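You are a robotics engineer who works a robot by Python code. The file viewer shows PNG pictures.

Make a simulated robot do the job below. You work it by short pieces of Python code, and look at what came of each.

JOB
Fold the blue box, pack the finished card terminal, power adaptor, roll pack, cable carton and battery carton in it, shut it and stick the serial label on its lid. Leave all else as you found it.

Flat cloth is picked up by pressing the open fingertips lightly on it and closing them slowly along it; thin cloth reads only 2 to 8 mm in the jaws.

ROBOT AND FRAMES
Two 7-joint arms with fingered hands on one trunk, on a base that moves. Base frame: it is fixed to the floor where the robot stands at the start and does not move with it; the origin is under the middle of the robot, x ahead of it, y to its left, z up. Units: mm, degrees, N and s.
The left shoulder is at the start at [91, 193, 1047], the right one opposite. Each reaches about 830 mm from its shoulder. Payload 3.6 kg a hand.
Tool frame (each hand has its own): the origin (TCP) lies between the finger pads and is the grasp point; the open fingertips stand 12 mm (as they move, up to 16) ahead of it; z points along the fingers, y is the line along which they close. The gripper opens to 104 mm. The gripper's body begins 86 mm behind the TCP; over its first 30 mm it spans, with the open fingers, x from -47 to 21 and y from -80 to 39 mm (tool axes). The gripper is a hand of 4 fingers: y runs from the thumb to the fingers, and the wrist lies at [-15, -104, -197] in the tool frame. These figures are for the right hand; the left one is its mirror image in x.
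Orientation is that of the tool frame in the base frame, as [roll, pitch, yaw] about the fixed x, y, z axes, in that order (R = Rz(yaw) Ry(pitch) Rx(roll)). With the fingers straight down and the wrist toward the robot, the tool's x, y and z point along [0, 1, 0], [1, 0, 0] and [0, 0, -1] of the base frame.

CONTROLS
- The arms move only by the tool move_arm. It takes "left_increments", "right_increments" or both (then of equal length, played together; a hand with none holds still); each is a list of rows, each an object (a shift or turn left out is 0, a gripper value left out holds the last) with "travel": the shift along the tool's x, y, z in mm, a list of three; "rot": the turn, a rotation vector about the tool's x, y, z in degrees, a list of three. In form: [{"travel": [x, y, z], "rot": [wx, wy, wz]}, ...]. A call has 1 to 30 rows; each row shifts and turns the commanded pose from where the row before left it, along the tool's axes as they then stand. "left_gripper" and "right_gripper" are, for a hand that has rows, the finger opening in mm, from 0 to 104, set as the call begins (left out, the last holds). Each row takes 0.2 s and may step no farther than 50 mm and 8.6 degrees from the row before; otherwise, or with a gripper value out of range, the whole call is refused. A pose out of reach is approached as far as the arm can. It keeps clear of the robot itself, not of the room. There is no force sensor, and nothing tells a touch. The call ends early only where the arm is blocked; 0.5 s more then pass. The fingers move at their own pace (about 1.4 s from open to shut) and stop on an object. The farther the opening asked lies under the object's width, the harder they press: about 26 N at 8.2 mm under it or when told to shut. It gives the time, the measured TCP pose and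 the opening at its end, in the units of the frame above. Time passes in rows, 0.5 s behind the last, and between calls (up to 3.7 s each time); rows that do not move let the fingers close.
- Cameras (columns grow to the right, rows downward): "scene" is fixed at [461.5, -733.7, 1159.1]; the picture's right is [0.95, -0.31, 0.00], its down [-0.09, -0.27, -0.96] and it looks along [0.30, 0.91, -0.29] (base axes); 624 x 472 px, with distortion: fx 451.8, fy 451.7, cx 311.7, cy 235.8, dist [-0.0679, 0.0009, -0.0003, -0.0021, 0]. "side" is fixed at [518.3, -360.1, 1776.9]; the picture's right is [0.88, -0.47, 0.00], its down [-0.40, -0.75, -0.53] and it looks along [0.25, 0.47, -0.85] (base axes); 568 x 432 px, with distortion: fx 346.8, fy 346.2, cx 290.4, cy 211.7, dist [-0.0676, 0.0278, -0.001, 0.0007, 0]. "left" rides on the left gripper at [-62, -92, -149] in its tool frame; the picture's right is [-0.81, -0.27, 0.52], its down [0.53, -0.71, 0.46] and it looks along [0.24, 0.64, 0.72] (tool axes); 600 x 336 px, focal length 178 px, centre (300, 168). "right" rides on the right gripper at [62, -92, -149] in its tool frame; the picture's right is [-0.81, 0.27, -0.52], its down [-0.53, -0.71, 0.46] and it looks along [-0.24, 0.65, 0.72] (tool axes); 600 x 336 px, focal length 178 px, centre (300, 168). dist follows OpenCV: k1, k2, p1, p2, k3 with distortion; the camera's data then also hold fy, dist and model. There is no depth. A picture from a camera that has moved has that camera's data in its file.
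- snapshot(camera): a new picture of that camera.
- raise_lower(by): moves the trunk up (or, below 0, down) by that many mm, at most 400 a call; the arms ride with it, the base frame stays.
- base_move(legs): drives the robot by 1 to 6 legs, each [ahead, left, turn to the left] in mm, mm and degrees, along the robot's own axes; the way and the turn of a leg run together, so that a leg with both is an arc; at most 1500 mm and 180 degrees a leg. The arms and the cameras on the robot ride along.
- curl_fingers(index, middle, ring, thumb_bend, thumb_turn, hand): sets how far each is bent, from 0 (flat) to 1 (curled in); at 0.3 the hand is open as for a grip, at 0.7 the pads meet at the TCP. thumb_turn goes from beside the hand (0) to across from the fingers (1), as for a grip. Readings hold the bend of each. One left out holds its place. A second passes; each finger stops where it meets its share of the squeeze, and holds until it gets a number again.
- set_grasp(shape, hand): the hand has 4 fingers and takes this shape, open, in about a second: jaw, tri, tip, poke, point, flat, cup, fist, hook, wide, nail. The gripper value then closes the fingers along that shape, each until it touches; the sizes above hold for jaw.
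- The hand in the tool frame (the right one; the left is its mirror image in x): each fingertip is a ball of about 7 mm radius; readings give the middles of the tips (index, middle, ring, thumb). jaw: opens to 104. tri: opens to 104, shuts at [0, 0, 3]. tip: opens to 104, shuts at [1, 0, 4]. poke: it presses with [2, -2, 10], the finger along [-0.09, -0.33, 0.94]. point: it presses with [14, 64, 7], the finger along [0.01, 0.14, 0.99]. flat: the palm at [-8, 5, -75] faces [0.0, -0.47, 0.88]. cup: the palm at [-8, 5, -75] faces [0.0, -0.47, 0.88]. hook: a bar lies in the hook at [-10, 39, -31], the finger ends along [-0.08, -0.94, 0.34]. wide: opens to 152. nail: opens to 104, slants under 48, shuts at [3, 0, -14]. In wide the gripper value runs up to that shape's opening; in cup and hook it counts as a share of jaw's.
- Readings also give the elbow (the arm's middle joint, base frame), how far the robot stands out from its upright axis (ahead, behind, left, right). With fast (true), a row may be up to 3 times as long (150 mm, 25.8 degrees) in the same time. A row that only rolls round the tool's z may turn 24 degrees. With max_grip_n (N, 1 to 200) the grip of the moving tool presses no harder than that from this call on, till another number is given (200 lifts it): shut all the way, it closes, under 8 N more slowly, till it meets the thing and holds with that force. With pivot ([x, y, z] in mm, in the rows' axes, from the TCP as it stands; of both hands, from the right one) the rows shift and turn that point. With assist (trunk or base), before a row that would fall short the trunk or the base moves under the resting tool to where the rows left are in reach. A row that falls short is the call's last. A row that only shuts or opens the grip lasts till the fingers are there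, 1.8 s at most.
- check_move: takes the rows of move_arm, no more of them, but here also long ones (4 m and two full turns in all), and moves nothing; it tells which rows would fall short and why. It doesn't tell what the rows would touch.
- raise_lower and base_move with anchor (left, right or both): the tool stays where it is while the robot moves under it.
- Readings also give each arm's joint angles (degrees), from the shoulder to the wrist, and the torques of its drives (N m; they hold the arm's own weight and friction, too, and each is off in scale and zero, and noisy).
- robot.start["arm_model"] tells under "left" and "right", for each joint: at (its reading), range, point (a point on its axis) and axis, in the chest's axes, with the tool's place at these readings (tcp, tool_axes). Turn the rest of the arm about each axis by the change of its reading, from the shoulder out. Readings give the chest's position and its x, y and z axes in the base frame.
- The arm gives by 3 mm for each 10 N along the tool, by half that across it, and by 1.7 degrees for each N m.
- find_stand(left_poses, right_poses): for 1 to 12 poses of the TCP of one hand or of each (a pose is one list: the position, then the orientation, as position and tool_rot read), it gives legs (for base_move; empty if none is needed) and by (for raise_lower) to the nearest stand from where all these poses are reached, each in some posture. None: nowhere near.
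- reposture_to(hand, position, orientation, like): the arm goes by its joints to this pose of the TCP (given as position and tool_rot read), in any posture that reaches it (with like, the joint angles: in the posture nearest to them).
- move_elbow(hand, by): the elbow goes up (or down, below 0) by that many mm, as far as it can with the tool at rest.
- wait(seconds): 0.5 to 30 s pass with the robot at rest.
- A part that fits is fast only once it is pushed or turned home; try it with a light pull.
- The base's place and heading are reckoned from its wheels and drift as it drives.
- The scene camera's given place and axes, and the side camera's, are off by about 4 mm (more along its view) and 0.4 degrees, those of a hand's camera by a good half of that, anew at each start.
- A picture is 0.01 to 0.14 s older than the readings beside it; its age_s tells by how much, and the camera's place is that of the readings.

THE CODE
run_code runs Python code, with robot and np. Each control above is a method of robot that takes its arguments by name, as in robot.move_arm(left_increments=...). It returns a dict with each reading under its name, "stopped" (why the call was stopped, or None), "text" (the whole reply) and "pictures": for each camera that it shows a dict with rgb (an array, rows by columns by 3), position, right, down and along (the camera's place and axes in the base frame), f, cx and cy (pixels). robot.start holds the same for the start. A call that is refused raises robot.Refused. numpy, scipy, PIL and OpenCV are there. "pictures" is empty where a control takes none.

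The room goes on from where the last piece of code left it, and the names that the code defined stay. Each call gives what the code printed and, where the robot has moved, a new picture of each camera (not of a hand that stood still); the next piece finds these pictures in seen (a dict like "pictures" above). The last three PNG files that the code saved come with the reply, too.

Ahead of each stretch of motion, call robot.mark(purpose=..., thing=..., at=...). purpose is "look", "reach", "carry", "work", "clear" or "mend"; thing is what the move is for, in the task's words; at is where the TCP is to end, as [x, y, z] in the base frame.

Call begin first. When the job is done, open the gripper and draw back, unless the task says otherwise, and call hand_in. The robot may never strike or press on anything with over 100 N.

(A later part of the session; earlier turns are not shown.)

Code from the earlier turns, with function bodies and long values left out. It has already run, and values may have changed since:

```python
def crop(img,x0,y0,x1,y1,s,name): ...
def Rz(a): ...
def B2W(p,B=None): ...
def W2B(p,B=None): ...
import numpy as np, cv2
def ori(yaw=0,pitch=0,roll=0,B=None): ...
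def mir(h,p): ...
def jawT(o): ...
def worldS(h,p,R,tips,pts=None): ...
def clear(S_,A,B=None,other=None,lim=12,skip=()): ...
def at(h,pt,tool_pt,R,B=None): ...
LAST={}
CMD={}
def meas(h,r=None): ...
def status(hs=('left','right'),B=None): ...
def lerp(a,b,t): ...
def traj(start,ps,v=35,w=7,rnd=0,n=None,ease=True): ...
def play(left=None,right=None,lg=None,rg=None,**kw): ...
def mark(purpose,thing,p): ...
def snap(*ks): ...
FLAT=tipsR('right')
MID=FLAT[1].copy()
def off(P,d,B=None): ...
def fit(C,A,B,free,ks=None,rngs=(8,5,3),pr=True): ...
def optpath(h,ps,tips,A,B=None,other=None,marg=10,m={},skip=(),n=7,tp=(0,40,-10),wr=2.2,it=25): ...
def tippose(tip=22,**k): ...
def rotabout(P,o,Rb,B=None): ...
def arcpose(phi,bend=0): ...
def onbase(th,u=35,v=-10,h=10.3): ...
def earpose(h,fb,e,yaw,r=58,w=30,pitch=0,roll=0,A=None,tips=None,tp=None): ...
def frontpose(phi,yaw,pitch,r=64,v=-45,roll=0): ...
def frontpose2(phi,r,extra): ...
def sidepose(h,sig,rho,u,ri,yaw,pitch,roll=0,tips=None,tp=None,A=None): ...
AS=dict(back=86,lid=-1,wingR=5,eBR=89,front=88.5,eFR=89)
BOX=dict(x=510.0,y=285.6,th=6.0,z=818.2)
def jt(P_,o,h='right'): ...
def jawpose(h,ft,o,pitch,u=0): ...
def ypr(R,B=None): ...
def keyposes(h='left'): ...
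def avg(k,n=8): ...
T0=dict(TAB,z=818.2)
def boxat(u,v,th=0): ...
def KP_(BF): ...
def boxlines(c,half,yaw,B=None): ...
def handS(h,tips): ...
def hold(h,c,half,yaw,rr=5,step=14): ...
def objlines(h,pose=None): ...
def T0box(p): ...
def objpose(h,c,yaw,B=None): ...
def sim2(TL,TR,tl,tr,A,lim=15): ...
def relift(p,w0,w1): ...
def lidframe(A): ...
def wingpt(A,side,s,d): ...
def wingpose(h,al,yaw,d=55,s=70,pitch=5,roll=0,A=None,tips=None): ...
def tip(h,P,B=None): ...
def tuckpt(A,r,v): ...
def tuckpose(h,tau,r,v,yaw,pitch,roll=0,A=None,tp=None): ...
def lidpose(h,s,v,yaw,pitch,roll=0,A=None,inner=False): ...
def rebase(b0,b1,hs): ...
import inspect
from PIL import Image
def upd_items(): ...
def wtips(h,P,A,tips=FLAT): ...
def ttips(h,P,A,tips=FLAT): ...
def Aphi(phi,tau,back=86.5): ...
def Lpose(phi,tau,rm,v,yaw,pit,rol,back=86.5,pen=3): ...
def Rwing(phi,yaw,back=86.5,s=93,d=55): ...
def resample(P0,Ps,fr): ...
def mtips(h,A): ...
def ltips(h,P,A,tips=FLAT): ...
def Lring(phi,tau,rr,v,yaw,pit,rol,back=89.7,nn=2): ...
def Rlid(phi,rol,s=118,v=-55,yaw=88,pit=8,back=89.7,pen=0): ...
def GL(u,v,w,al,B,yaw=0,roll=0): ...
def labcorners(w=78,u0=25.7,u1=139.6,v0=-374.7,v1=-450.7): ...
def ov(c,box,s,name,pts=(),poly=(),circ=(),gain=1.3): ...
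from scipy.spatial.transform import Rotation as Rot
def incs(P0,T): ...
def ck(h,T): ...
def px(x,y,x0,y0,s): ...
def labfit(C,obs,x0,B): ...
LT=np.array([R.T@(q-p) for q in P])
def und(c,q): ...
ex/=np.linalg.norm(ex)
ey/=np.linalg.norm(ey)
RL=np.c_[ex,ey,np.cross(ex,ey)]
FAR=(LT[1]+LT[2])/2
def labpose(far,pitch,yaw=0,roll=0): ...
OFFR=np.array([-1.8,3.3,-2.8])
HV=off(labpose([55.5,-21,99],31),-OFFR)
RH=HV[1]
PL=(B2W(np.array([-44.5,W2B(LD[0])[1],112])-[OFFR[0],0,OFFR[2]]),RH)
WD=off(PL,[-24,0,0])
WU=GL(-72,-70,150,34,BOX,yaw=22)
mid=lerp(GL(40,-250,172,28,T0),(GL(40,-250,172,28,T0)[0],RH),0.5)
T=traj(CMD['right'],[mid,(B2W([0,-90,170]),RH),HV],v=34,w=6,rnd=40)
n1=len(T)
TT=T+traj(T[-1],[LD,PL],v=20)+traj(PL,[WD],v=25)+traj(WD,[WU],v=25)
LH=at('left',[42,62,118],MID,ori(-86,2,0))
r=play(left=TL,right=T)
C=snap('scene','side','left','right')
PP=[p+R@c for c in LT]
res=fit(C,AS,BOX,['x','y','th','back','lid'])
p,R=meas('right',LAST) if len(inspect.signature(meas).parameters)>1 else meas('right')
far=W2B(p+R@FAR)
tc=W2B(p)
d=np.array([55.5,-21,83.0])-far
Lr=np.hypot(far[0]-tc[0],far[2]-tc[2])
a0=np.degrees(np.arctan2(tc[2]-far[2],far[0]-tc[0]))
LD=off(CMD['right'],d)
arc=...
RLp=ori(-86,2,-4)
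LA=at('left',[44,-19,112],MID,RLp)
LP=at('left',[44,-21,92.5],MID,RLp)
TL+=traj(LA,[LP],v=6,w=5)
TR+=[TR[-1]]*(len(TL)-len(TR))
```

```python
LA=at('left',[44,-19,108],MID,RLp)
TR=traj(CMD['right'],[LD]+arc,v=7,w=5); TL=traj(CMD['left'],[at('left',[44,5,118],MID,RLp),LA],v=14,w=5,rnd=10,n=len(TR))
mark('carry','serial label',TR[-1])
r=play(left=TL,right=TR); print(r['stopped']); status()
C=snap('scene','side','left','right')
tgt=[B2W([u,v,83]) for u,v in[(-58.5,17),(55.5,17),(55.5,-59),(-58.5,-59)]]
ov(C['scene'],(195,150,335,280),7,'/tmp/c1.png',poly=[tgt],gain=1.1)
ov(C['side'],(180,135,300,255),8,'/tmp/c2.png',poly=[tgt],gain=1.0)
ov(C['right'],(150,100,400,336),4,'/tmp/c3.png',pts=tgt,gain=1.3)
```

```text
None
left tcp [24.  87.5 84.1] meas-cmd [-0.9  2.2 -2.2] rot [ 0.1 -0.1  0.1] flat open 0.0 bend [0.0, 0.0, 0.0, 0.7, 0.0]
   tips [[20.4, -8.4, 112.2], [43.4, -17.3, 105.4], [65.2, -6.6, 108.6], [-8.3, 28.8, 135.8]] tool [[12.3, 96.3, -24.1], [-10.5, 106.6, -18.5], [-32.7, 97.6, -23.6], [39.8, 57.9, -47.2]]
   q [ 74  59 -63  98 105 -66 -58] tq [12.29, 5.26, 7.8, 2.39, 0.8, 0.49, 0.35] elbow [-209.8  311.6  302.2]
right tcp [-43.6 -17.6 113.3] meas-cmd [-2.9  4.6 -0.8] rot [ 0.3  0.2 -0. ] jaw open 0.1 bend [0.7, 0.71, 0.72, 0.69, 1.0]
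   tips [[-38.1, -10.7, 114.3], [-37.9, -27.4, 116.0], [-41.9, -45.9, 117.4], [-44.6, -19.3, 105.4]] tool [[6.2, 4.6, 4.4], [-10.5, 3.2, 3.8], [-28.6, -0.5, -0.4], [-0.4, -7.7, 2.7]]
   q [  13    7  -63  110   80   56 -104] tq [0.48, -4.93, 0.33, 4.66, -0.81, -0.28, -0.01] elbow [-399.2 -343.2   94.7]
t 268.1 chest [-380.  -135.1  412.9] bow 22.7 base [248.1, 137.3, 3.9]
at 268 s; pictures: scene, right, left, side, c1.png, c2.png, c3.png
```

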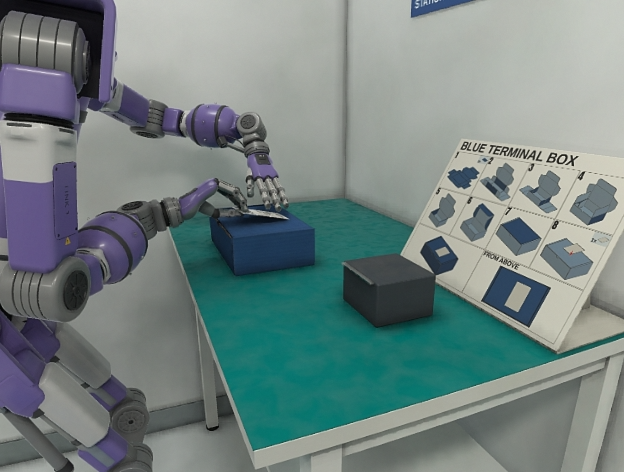

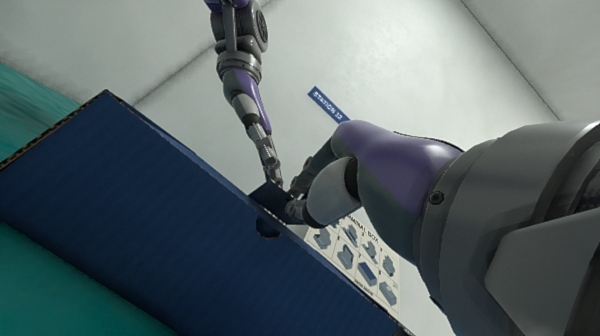

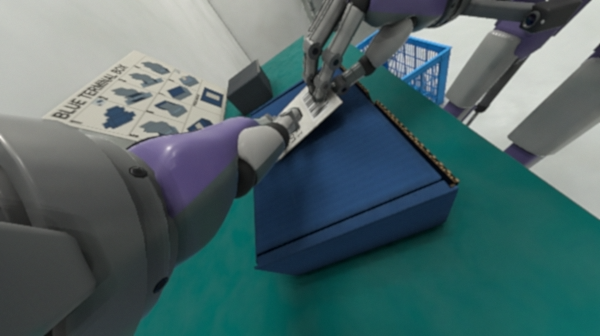

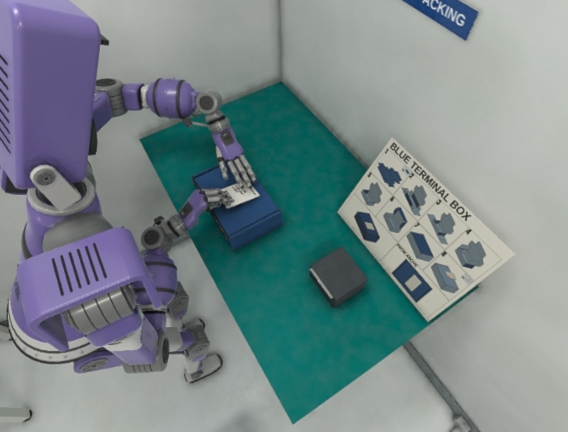

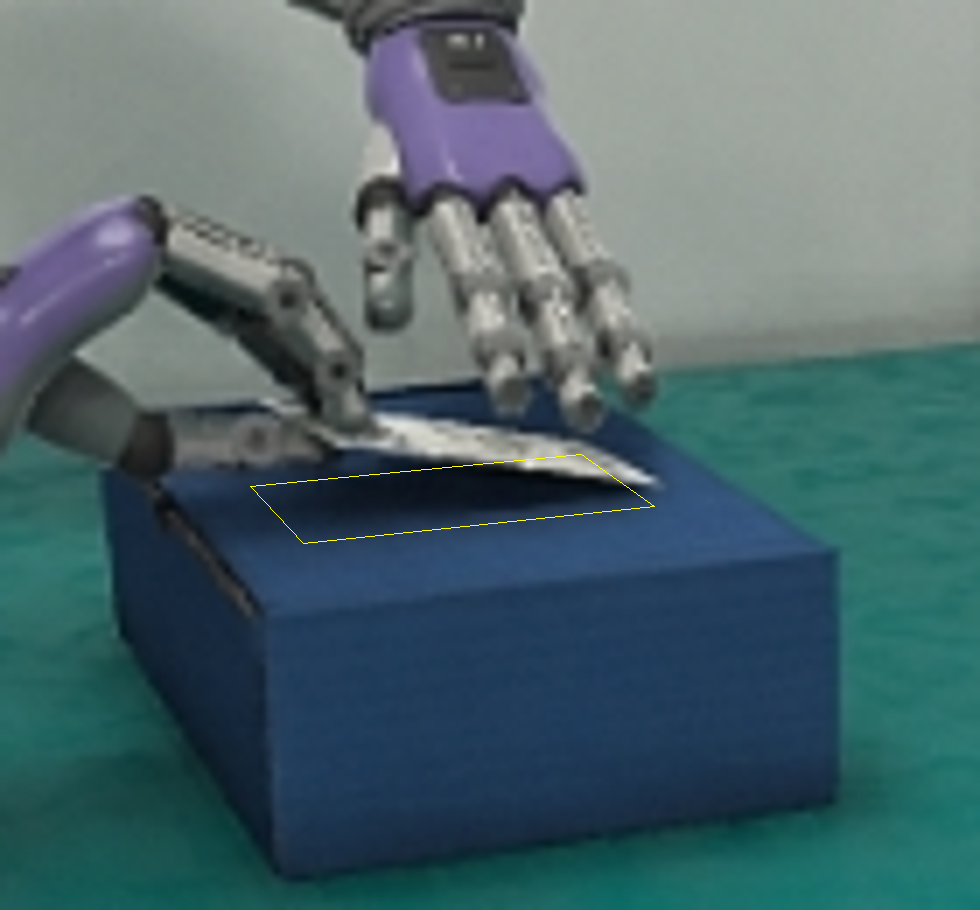

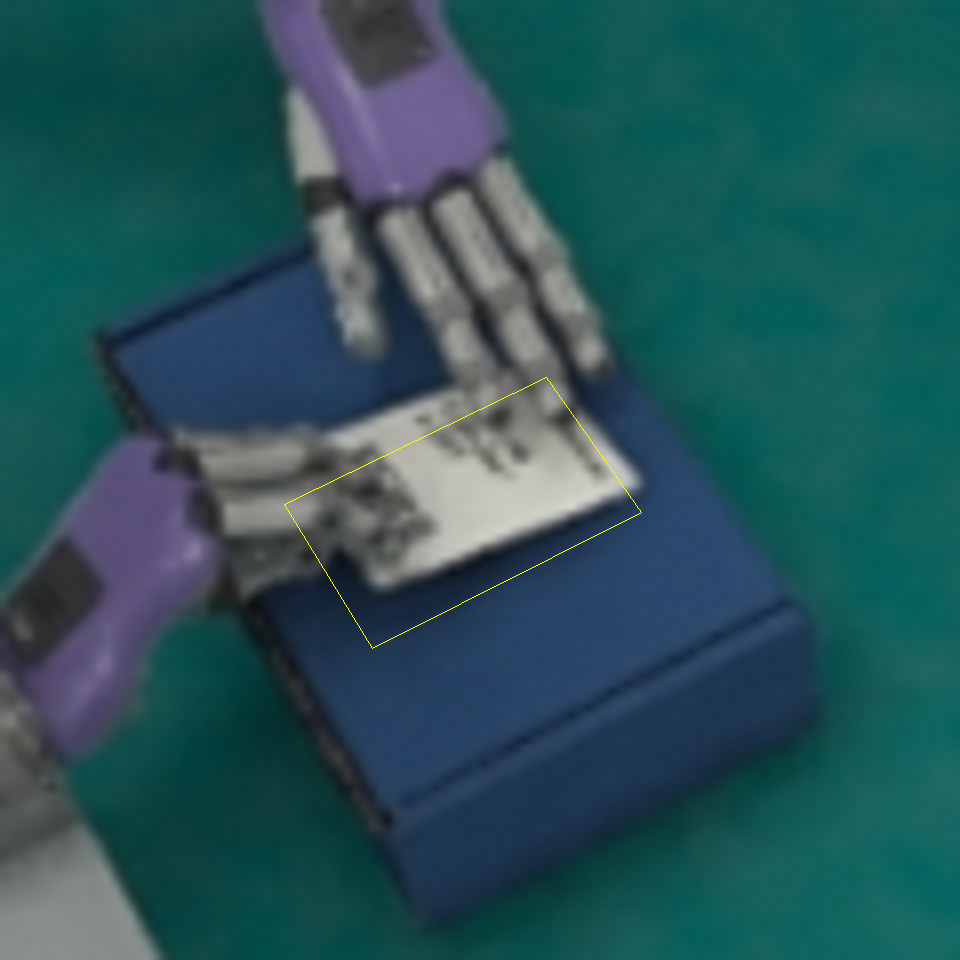

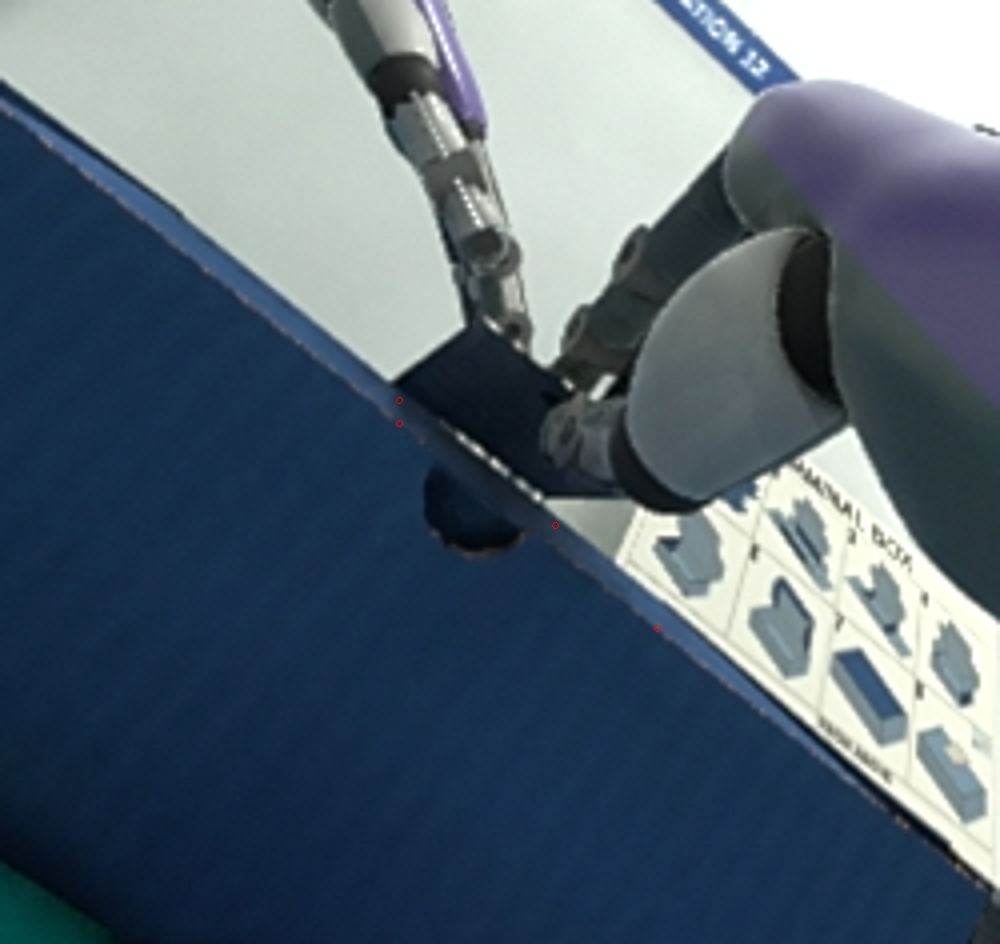

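```python
crop(C['left']['rgb'],250,60,370,180,8,'/tmp/c1.png')
obs=[('scene',2,px(662,487,195,150,7)),('scene',0,px(258,399,195,150,7)),
     ('side',2,px(641,484,180,135,8)),('side',3,px(378,591,180,135,8)),
     ('right',0,px(477,316,150,100,4)),('right',1,px(391,385,150,100,4)),('right',2,px(543,497,150,100,4)),('left',0,np.array([343,101.]))]
x,P=labfit(C,obs,[0,-20,98,0,16,0],BOX)
res=fit(C,AS,BOX,['x','y','th','back','lid'])
ov(C['side'],(180,135,300,255),8,'/tmp/c2.png',poly=[P]+[[B2W(q,res[1]) for q in [(-86.5,132.5,83),(86.5,132.5,83),(86.5,-132.5,83),(-86.5,-132.5,83)]]],gain=1.0)
ov(C['left'],(230,40,480,290),4,'/tmp/c3.png',poly=[P,tgt]+[[B2W(q,res[1]) for q in [(-86.5,132.5,83),(86.5,132.5,83),(86.5,-132.5,83),(-86.5,-132.5,83)]]],gain=1.3)
```

```text
centre [  1.3 -15.9  99.8] yaw,pitch,roll [ 3.2 13.2 -2.1] rms 0.65
[[-56.6  18.9 111.4]
 [ 54.3  25.1  85.5]
 [ 59.1 -50.7  88.2]
 [-51.7 -56.9 114.2]]
x=652.5(0.2) y=268.0(0.2) th=4.1(0.1) back=92.9(0.3) lid=84.9(0.3) n [287, 278, 206, 84] med 0.94
at 268 s; pictures: c1.png, c2.png, c3.png
```

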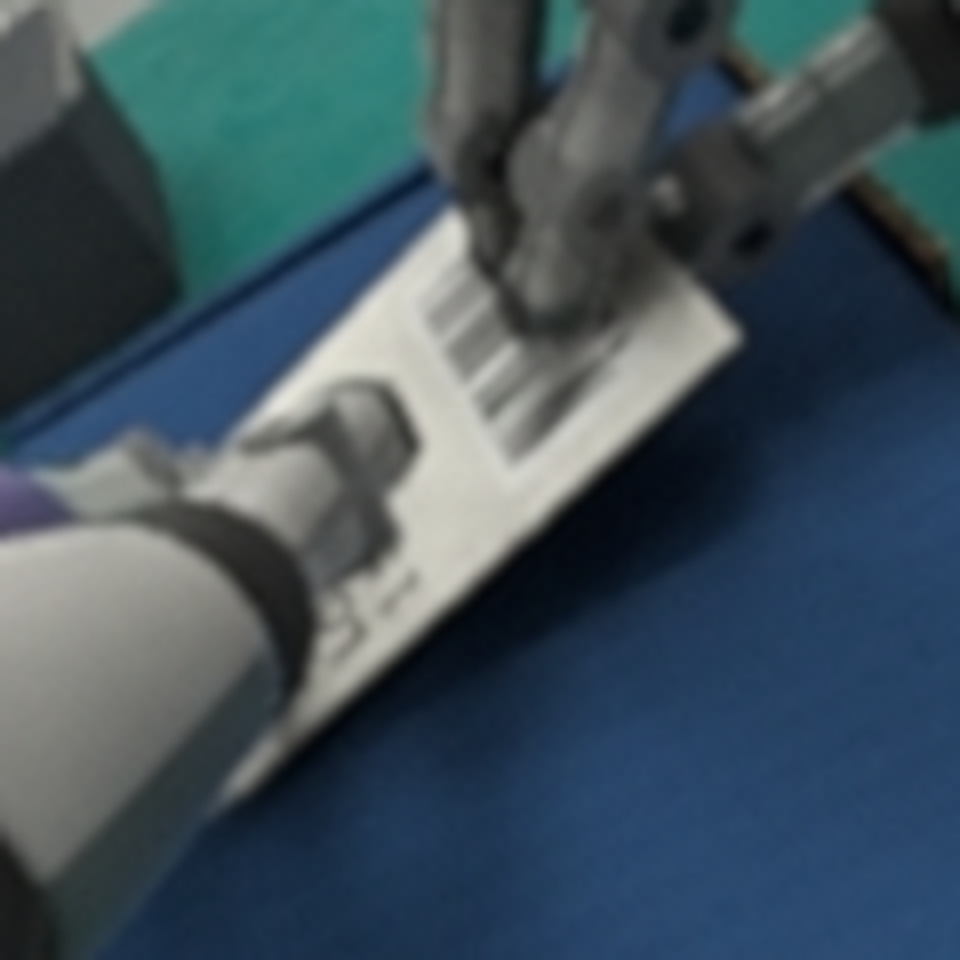

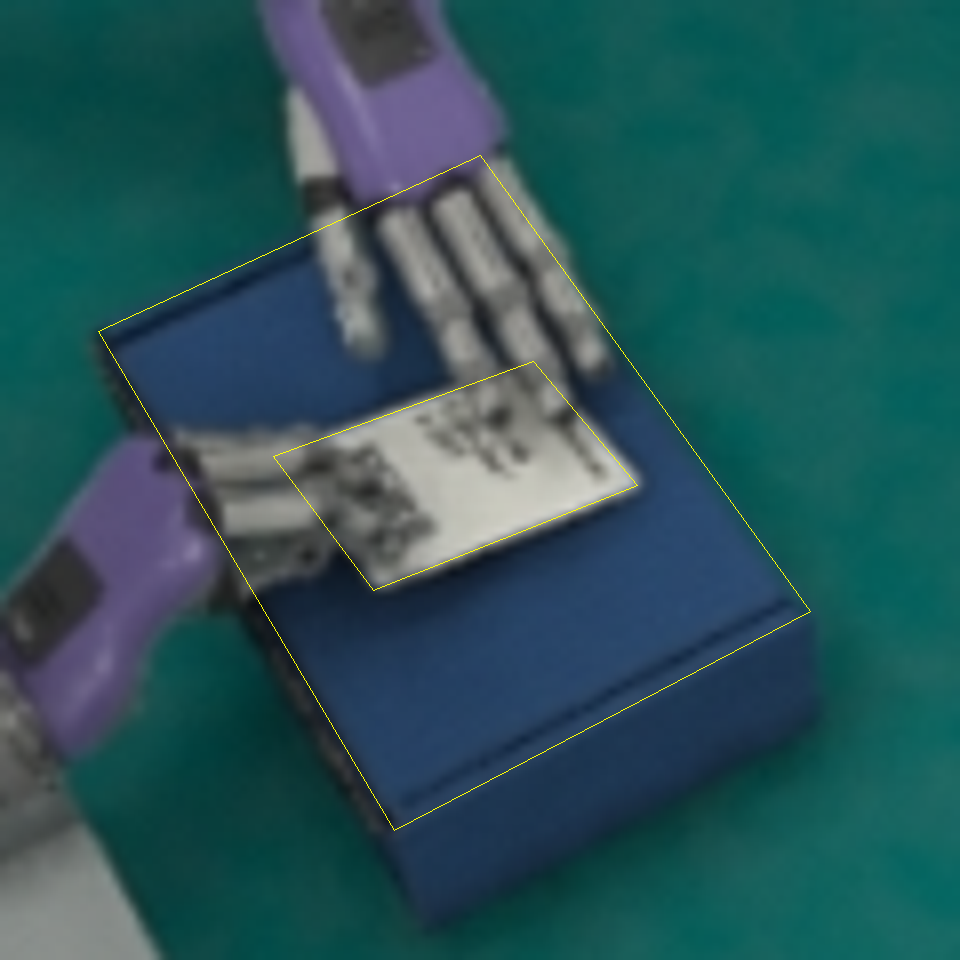

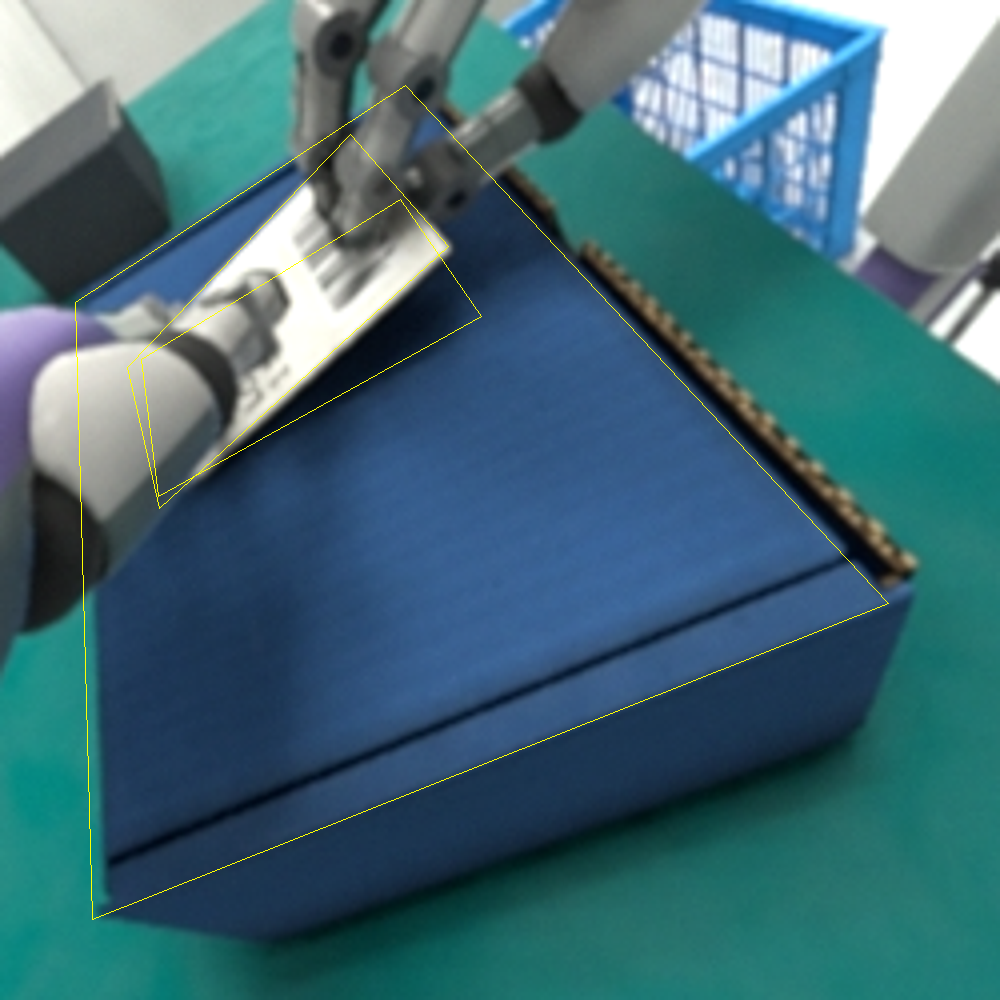

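```python
P0=CMD['right']; pv=B2W([-41,-18,110])
Rb=Rz(BOX['th']); dR=Rb@Rot.from_euler('ZX',[-3.8,2.5],degrees=True).as_matrix()@Rb.T
P1=off((pv+dR@(P0[0]-pv),dR@P0[1]),[-0.8,-2.5,0])
TR=traj(P0,[P1],v=1.2,w=1.6); print(len(TR), ck('right',TR)[:40])
mark('carry','serial label',P1)
r=play(right=TR); print(r['stopped']); status(('right',))
C=snap('scene','side','left','right')
ov(C['scene'],(195,150,335,280),7,'/tmp/c1.png',poly=[tgt],gain=1.1)
ov(C['side'],(180,135,300,255),8,'/tmp/c2.png',poly=[tgt],gain=1.0)
a=Image.fromarray(np.clip(C['right']['rgb']*1.6,0,255).astype('uint8')).crop((230,160,320,240)).resize((900,800),Image.BICUBIC)
b=Image.fromarray(C['left']['rgb']).crop((260,70,360,170)).resize((800,800),Image.BICUBIC)
im=Image.new('RGB',(1700,800)); im.paste(a,(0,0)); im.paste(b,(900,0)); im.save('/tmp/c3.png')
```

```text
5 every row is in reach
right fingertips a
None
right tcp [-43.4 -21.8 112.7] meas-cmd [-1.6  3.  -1.2] rot [0.2 0.1 0.1] jaw open 0.1 bend [0.71, 0.71, 0.72, 0.69, 1.0]
   tips [[-37.4, -15.3, 114.0], [-38.3, -32.1, 115.0], [-43.5, -50.3, 115.7], [-44.5, -23.2, 104.7]] tool [[6.2, 4.6, 4.4], [-10.5, 3.2, 3.8], [-28.6, -0.5, -0.4], [-0.4, -7.7, 2.7]]
   q [  15    6  -66  108   80   62 -102] tq [0.81, -4.42, 0.31, 5.01, -0.89, -0.22, -0.01] elbow [-392.7 -336.7   91.9]
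t 269.4 chest [-380.  -135.1  413.2] bow 22.7 base [248.1, 137.3, 3.9]
at 269 s; pictures: scene, right, side, c1.png, c2.png, c3.png
```

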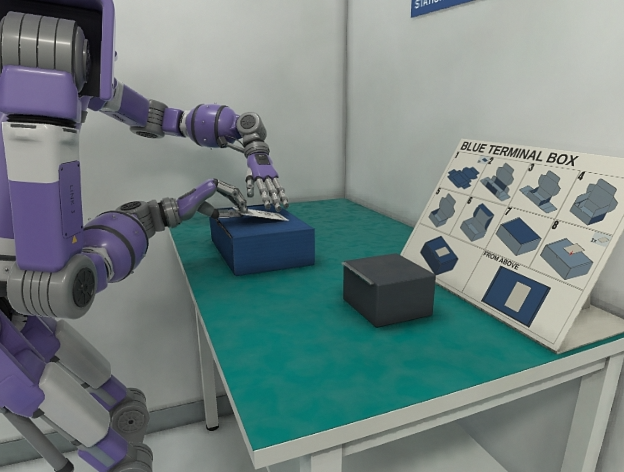

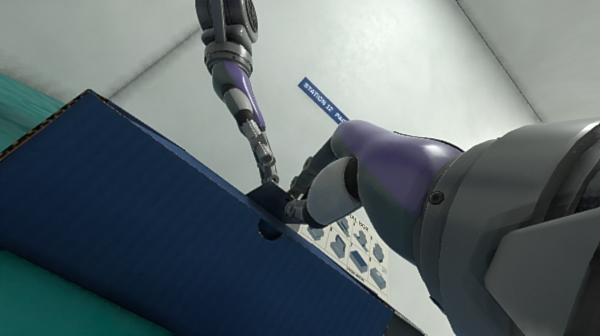

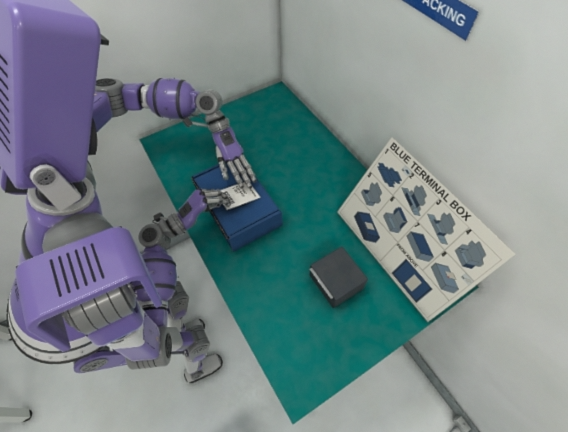

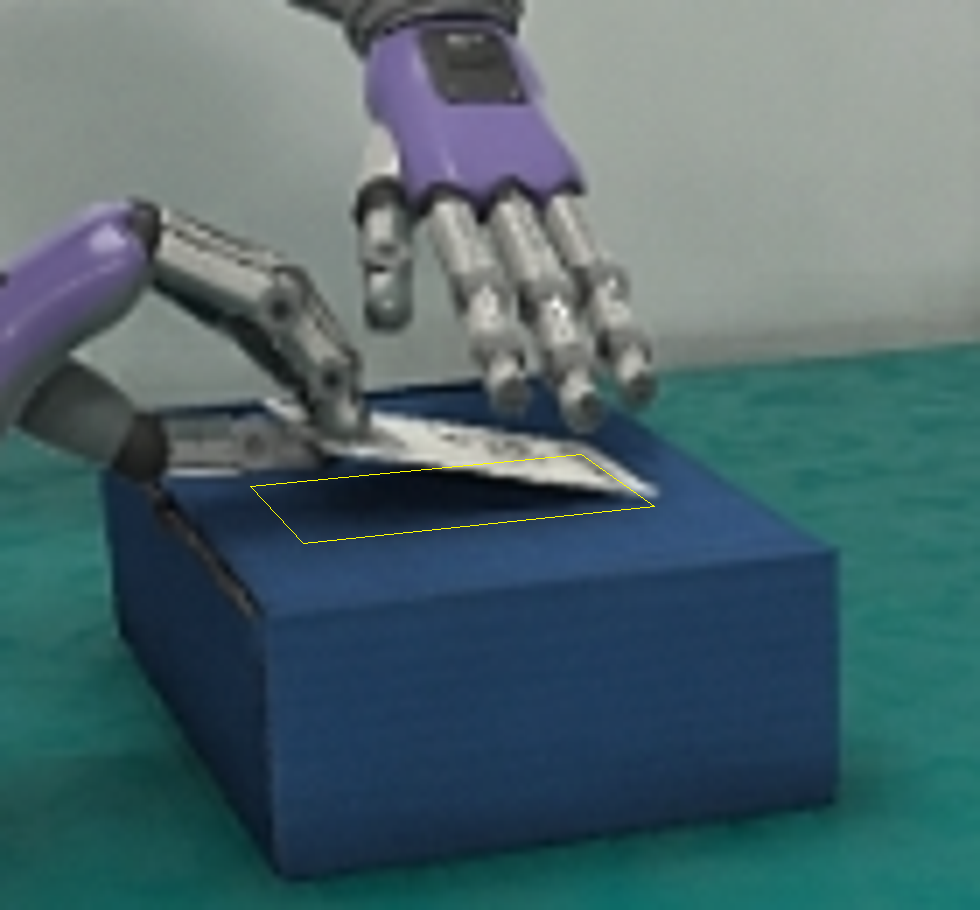

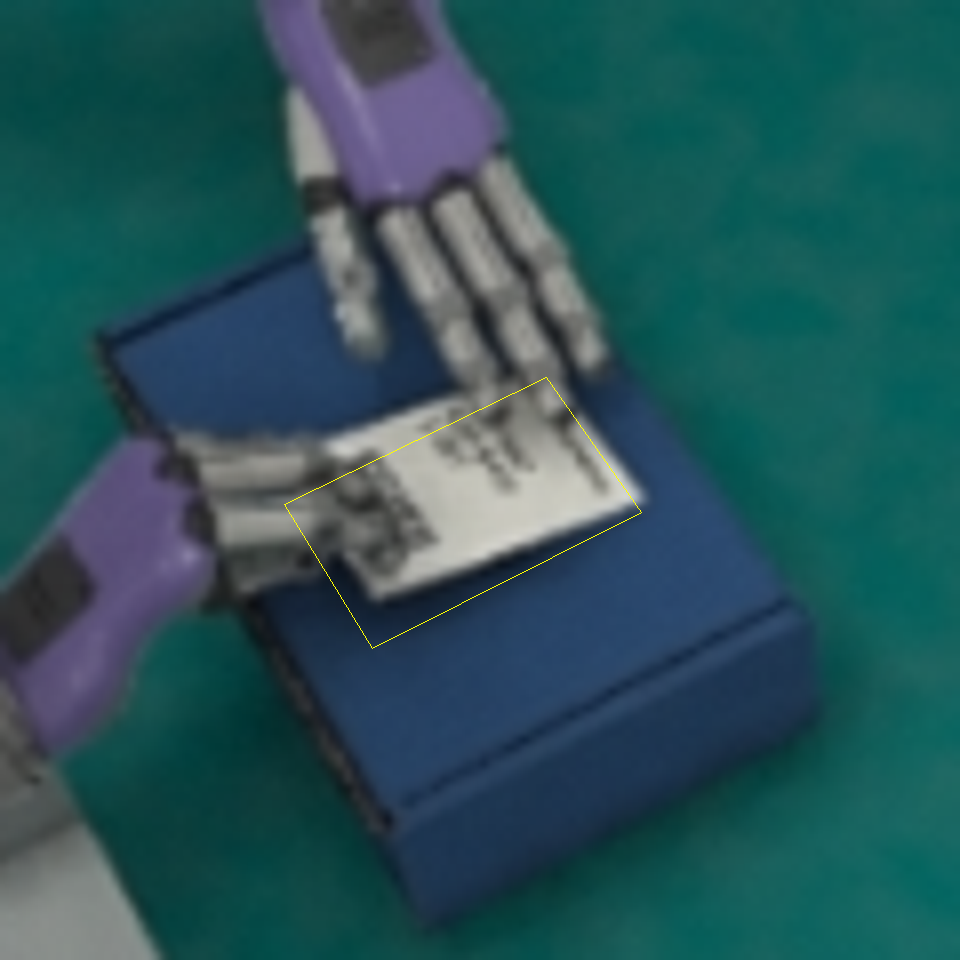

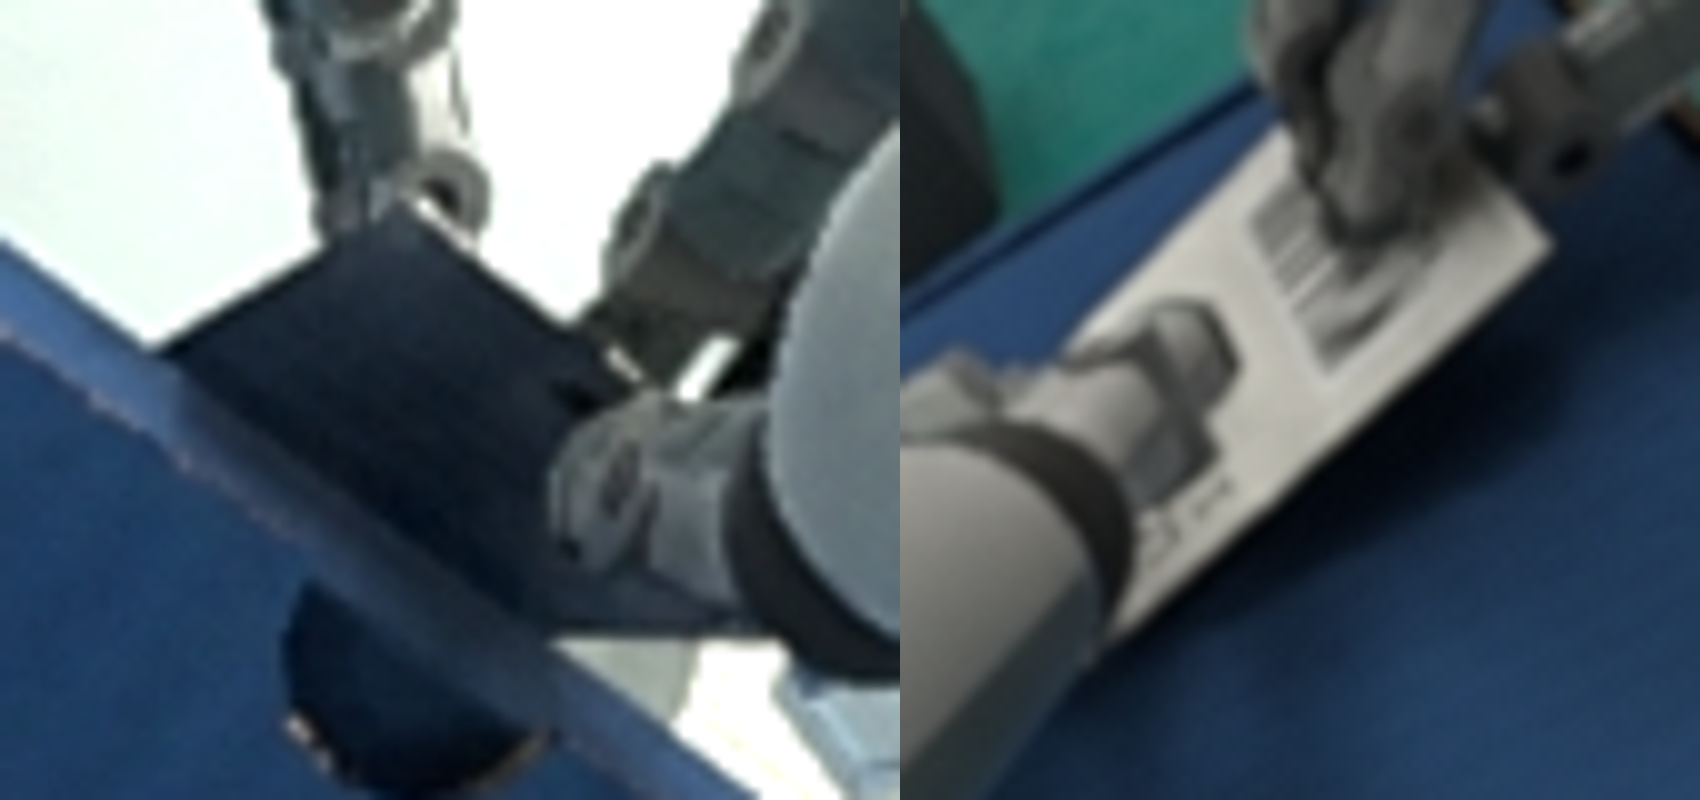

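```python
obs=[('scene',2,px(665,498,195,150,7)),('scene',0,px(259,400,195,150,7)),
     ('side',2,px(647,498,180,135,8)),('side',3,px(377,602,180,135,8)),
     ('right',0,px(400,197,230,160,10)),('right',1,px(145,355,230,160,10)),('right',2,px(535,637,230,160,10)),('left',0,px(656,243,260,70,8))]
x,P=labfit(C,obs,[0,-20,98,0,16,0],BOX)
```

```text
centre [  0.7 -20.1  98.8] yaw,pitch,roll [ 2.1 13.5 -0.3] rms 0.64
[[-56.2  15.8 111.9]
 [ 54.6  19.9  85.3]
 [ 57.5 -56.   85.7]
 [-53.3 -60.1 112.3]]
at 269 s; pictures: none, as the robot has not moved
```

```python
LP=at('left',[44.5,-21,94],MID,RLp)
TL=traj(CMD['left'],[LP],v=5,w=5); print(len(TL))
mark('work','serial label',LP)
r=play(left=TL); print(r['stopped']); status(('left',))
P0=CMD['right']; WD=off(P0,[-26,0,1])
LP2=at('left',[44.5,-21,91],MID,RLp)
TR=[P0]*2+traj(P0,[WD],v=7,w=5); TL=[LP]*1+traj(LP,[LP2],v=1,n=len(TR)-1)
print(len(TR),len(TL),ck('right',TR)[:60])
mark('clear','serial label',WD)
r=play(left=TL,right=TR,rg=18); print(r['stopped']); status()
C=snap('scene','side','left','right')
ov(C['scene'],(195,150,335,280),7,'/tmp/c1.png',poly=[tgt],gain=1.1)
ov(C['side'],(180,135,300,255),8,'/tmp/c2.png',poly=[tgt],gain=1.0)
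ov(C['left'],(230,40,480,290),4,'/tmp/c3.png',poly=[tgt],gain=1.2)
```

```text
5
None
left tcp [24.5 86.4 73. ] meas-cmd [-0.8  3.1  0.7] rot [-0.3 -0.1  0.1] flat open 0.0 bend [0.0, 0.0, 0.0, 0.7, 0.0]
   tips [[21.5, -8.5, 102.9], [44.7, -18.8, 96.4], [65.8, -7.5, 98.2], [-7.8, 28.0, 125.1]] tool [[11.7, 95.5, -25.4], [-11.1, 107.2, -19.9], [-32.7, 97.6, -23.6], [39.8, 57.9, -47.2]]
   q [ 73  58 -63  97 105 -65 -59] tq [11.17, 4.61, 7.48, 1.88, 0.82, 0.31, 0.27] elbow [-210.1  307.7  300.1]
t 270.7 chest [-380.1 -135.1  413.2] bow 22.7 base [248.1, 137.3, 3.9]
7 7 every row is in reach
right fingertips at the last pose, as 
None
left tcp [24.4 85.3 68.5] meas-cmd [-0.9  2.  -0.8] rot [-0.2 -0.1  0.1] flat open 0.0 bend [0.0, 0.0, 0.0, 0.7, 0.0]
   tips [[21.5, -9.6, 98.3], [44.7, -19.9, 91.7], [65.7, -8.7, 93.5], [-7.9, 26.8, 120.5]] tool [[11.7, 95.5, -25.4], [-11.1, 107.2, -19.9], [-32.7, 97.6, -23.6], [39.8, 57.9, -47.2]]
   q [ 73  58 -63  97 105 -64 -59] tq [12.15, 4.84, 7.66, 1.98, 0.73, 0.33, 0.27] elbow [-210.1  304.8  297.6]
right tcp [-69.9 -22.3 112.9] meas-cmd [-2.1  2.5 -2. ] rot [0.1 0.2 0.2] jaw open 18.4 bend [0.64, 0.63, 0.63, 0.62, 1.0]
   tips [[-59.7, -14.1, 123.7], [-58.5, -31.6, 126.4], [-61.6, -48.3, 130.9], [-74.7, -24.0, 96.5]] tool [[6.7, 15.1, 3.7], [-11.0, 16.1, 4.2], [-28.0, 16.8, 0.0], [0.3, -16.9, 3.3]]
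   q [  16    9  -71  110   80   68 -103] tq [0.91, -5.39, 0.15, 4.12, -1.1, -0.27, 0.01] elbow [-392.5 -348.5   94.4]
t 273.4 chest [-380.1 -135.2  413.5] bow 22.7 base [248.1, 137.3, 3.9]
at 273 s; pictures: scene, right, left, side, c1.png, c2.png, c3.png
```

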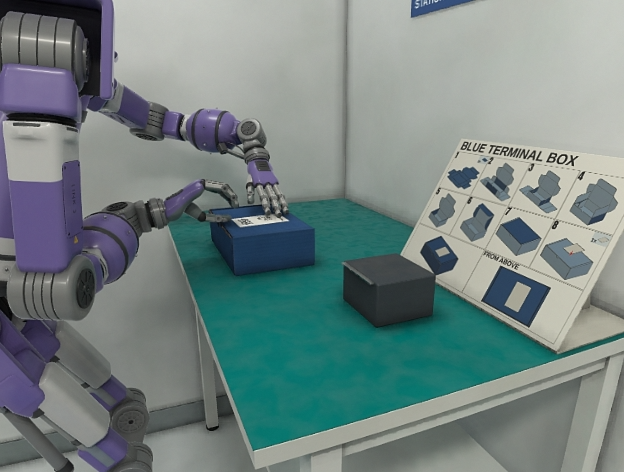

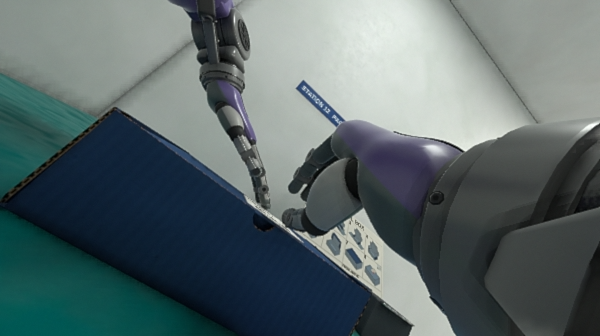

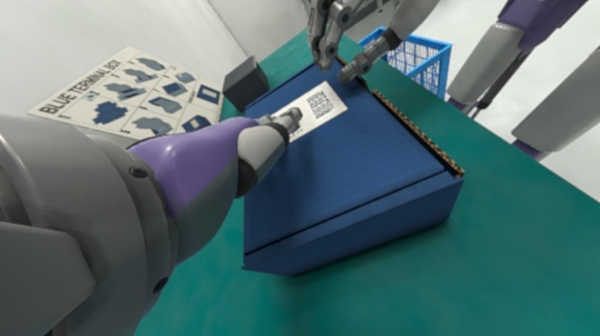

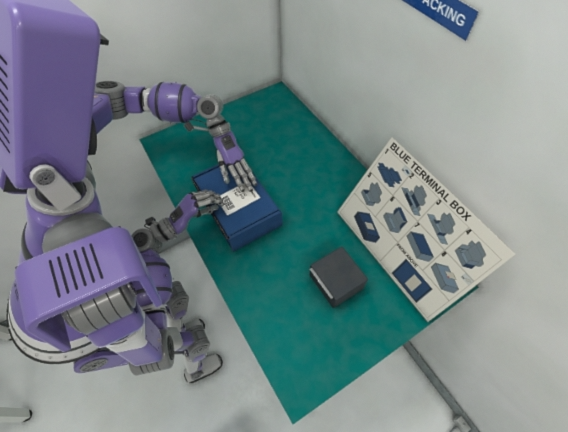

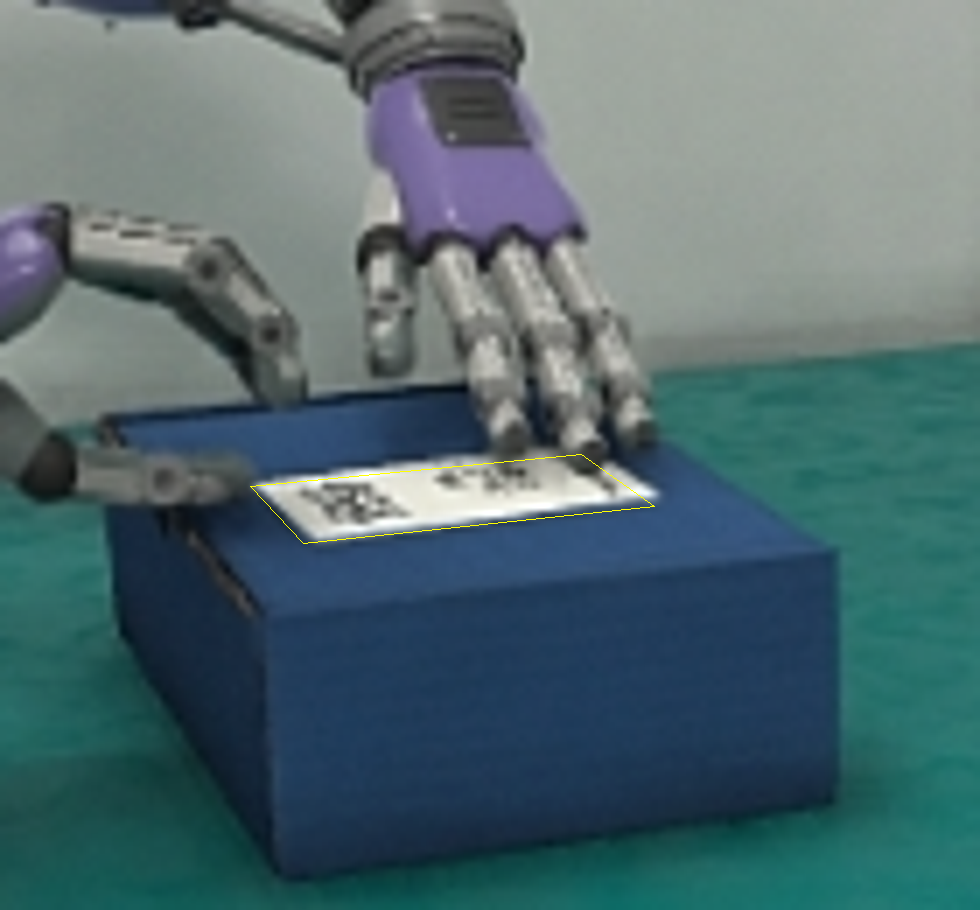

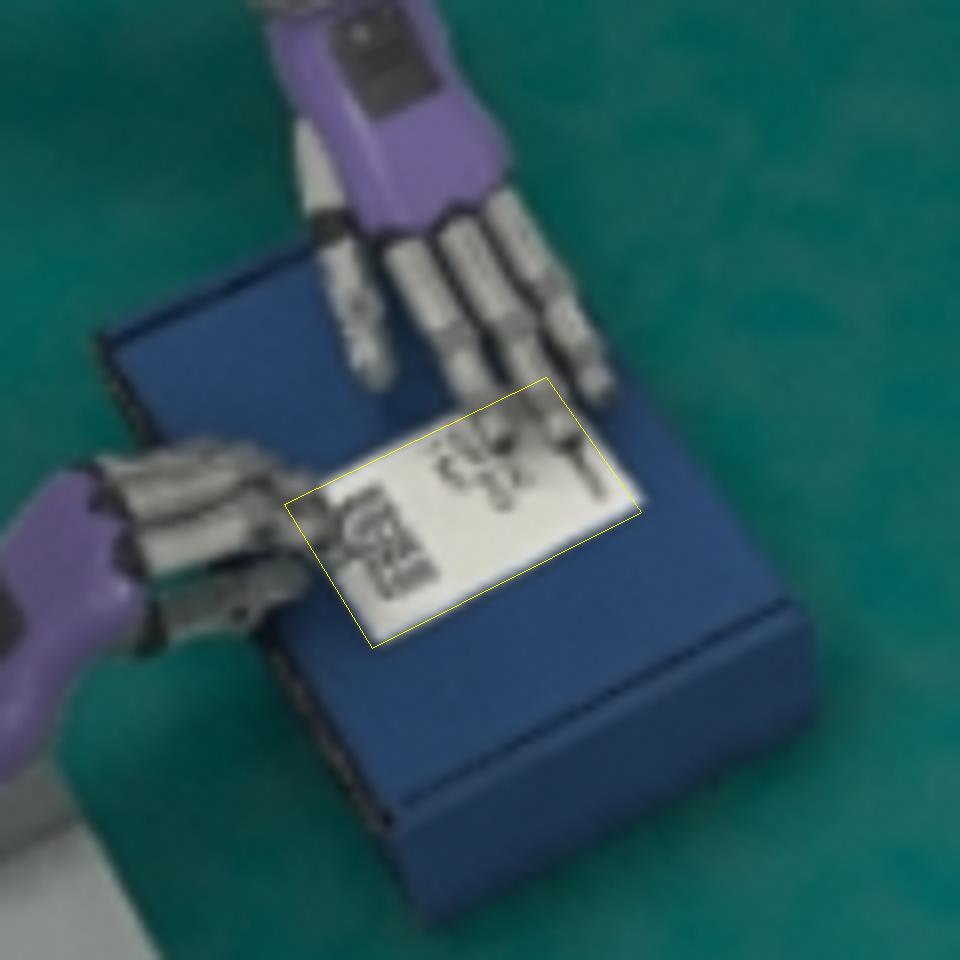

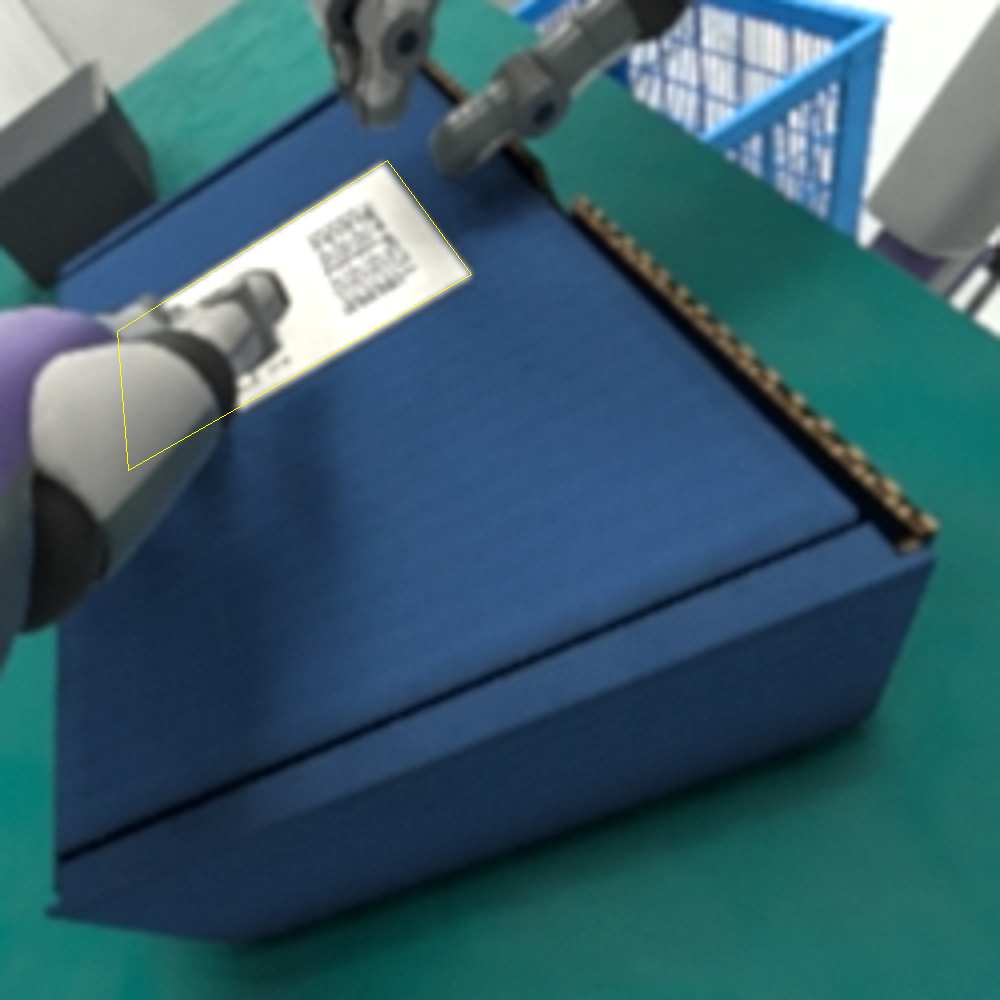

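```python
RLf=ori(-88,13,4)
PF=at('left',[44,-22,79.5],MID,RLf); print([W2B(PF[0]+PF[1]@mir('left',f)).round(1) for f in FLAT])
TL=traj(CMD['left'],[at('left',[44,-22,87],MID,RLf),PF],v=3,w=3); TL+=[PF]*3
TR=traj(CMD['right'],[GL(-72,-60,150,33,BOX,yaw=16),GL(-55,-215,185,42,BOX,yaw=35)],v=26,w=6,rnd=25,n=len(TL))
print(len(TL),len(TR),ck('right',TR)[:200],ck('left',TL)[:30])
for P,Q in list(zip(TL,TR))[::2]: print(clear(worldS('left',*P,FLAT),AS,None,worldS('right',*Q,jawT(50)),12),'|',clear(worldS('right',*Q,jawT(50)),AS,None,None,15))
```

```text
[array([22.1, -9.8, 78.6]), array([ 44. , -22. ,  79.5]), array([ 65.7, -12.5,  84.3]), array([-10.1,  30.7,  92. ])]
16 16 right hand would fall short: row 10, 11, 12, 13, 14, 15 (row 10: joint 4 at its end (1 is at the shoulder); short by 13.0 mm and 2.0 degrees; the last pose is in reach with the trunk moved by 50.0 mm; every row is in reach
left fin
lid/middle3:1 | front/thumb3:-4 lid/thumb3:-0 tuck/thumb3:-0
lid/middle3:-0 | front/thumb3:11 lid/thumb3:15 tuck/thumb3:15
lid/middle3:-1 | 
lid/middle3:-2 | 
lid/index3:-3 | 
lid/index3:-7 | 
lid/middle3:-7 | 
lid/middle3:-7 |
at 273 s; pictures: scene, side
```

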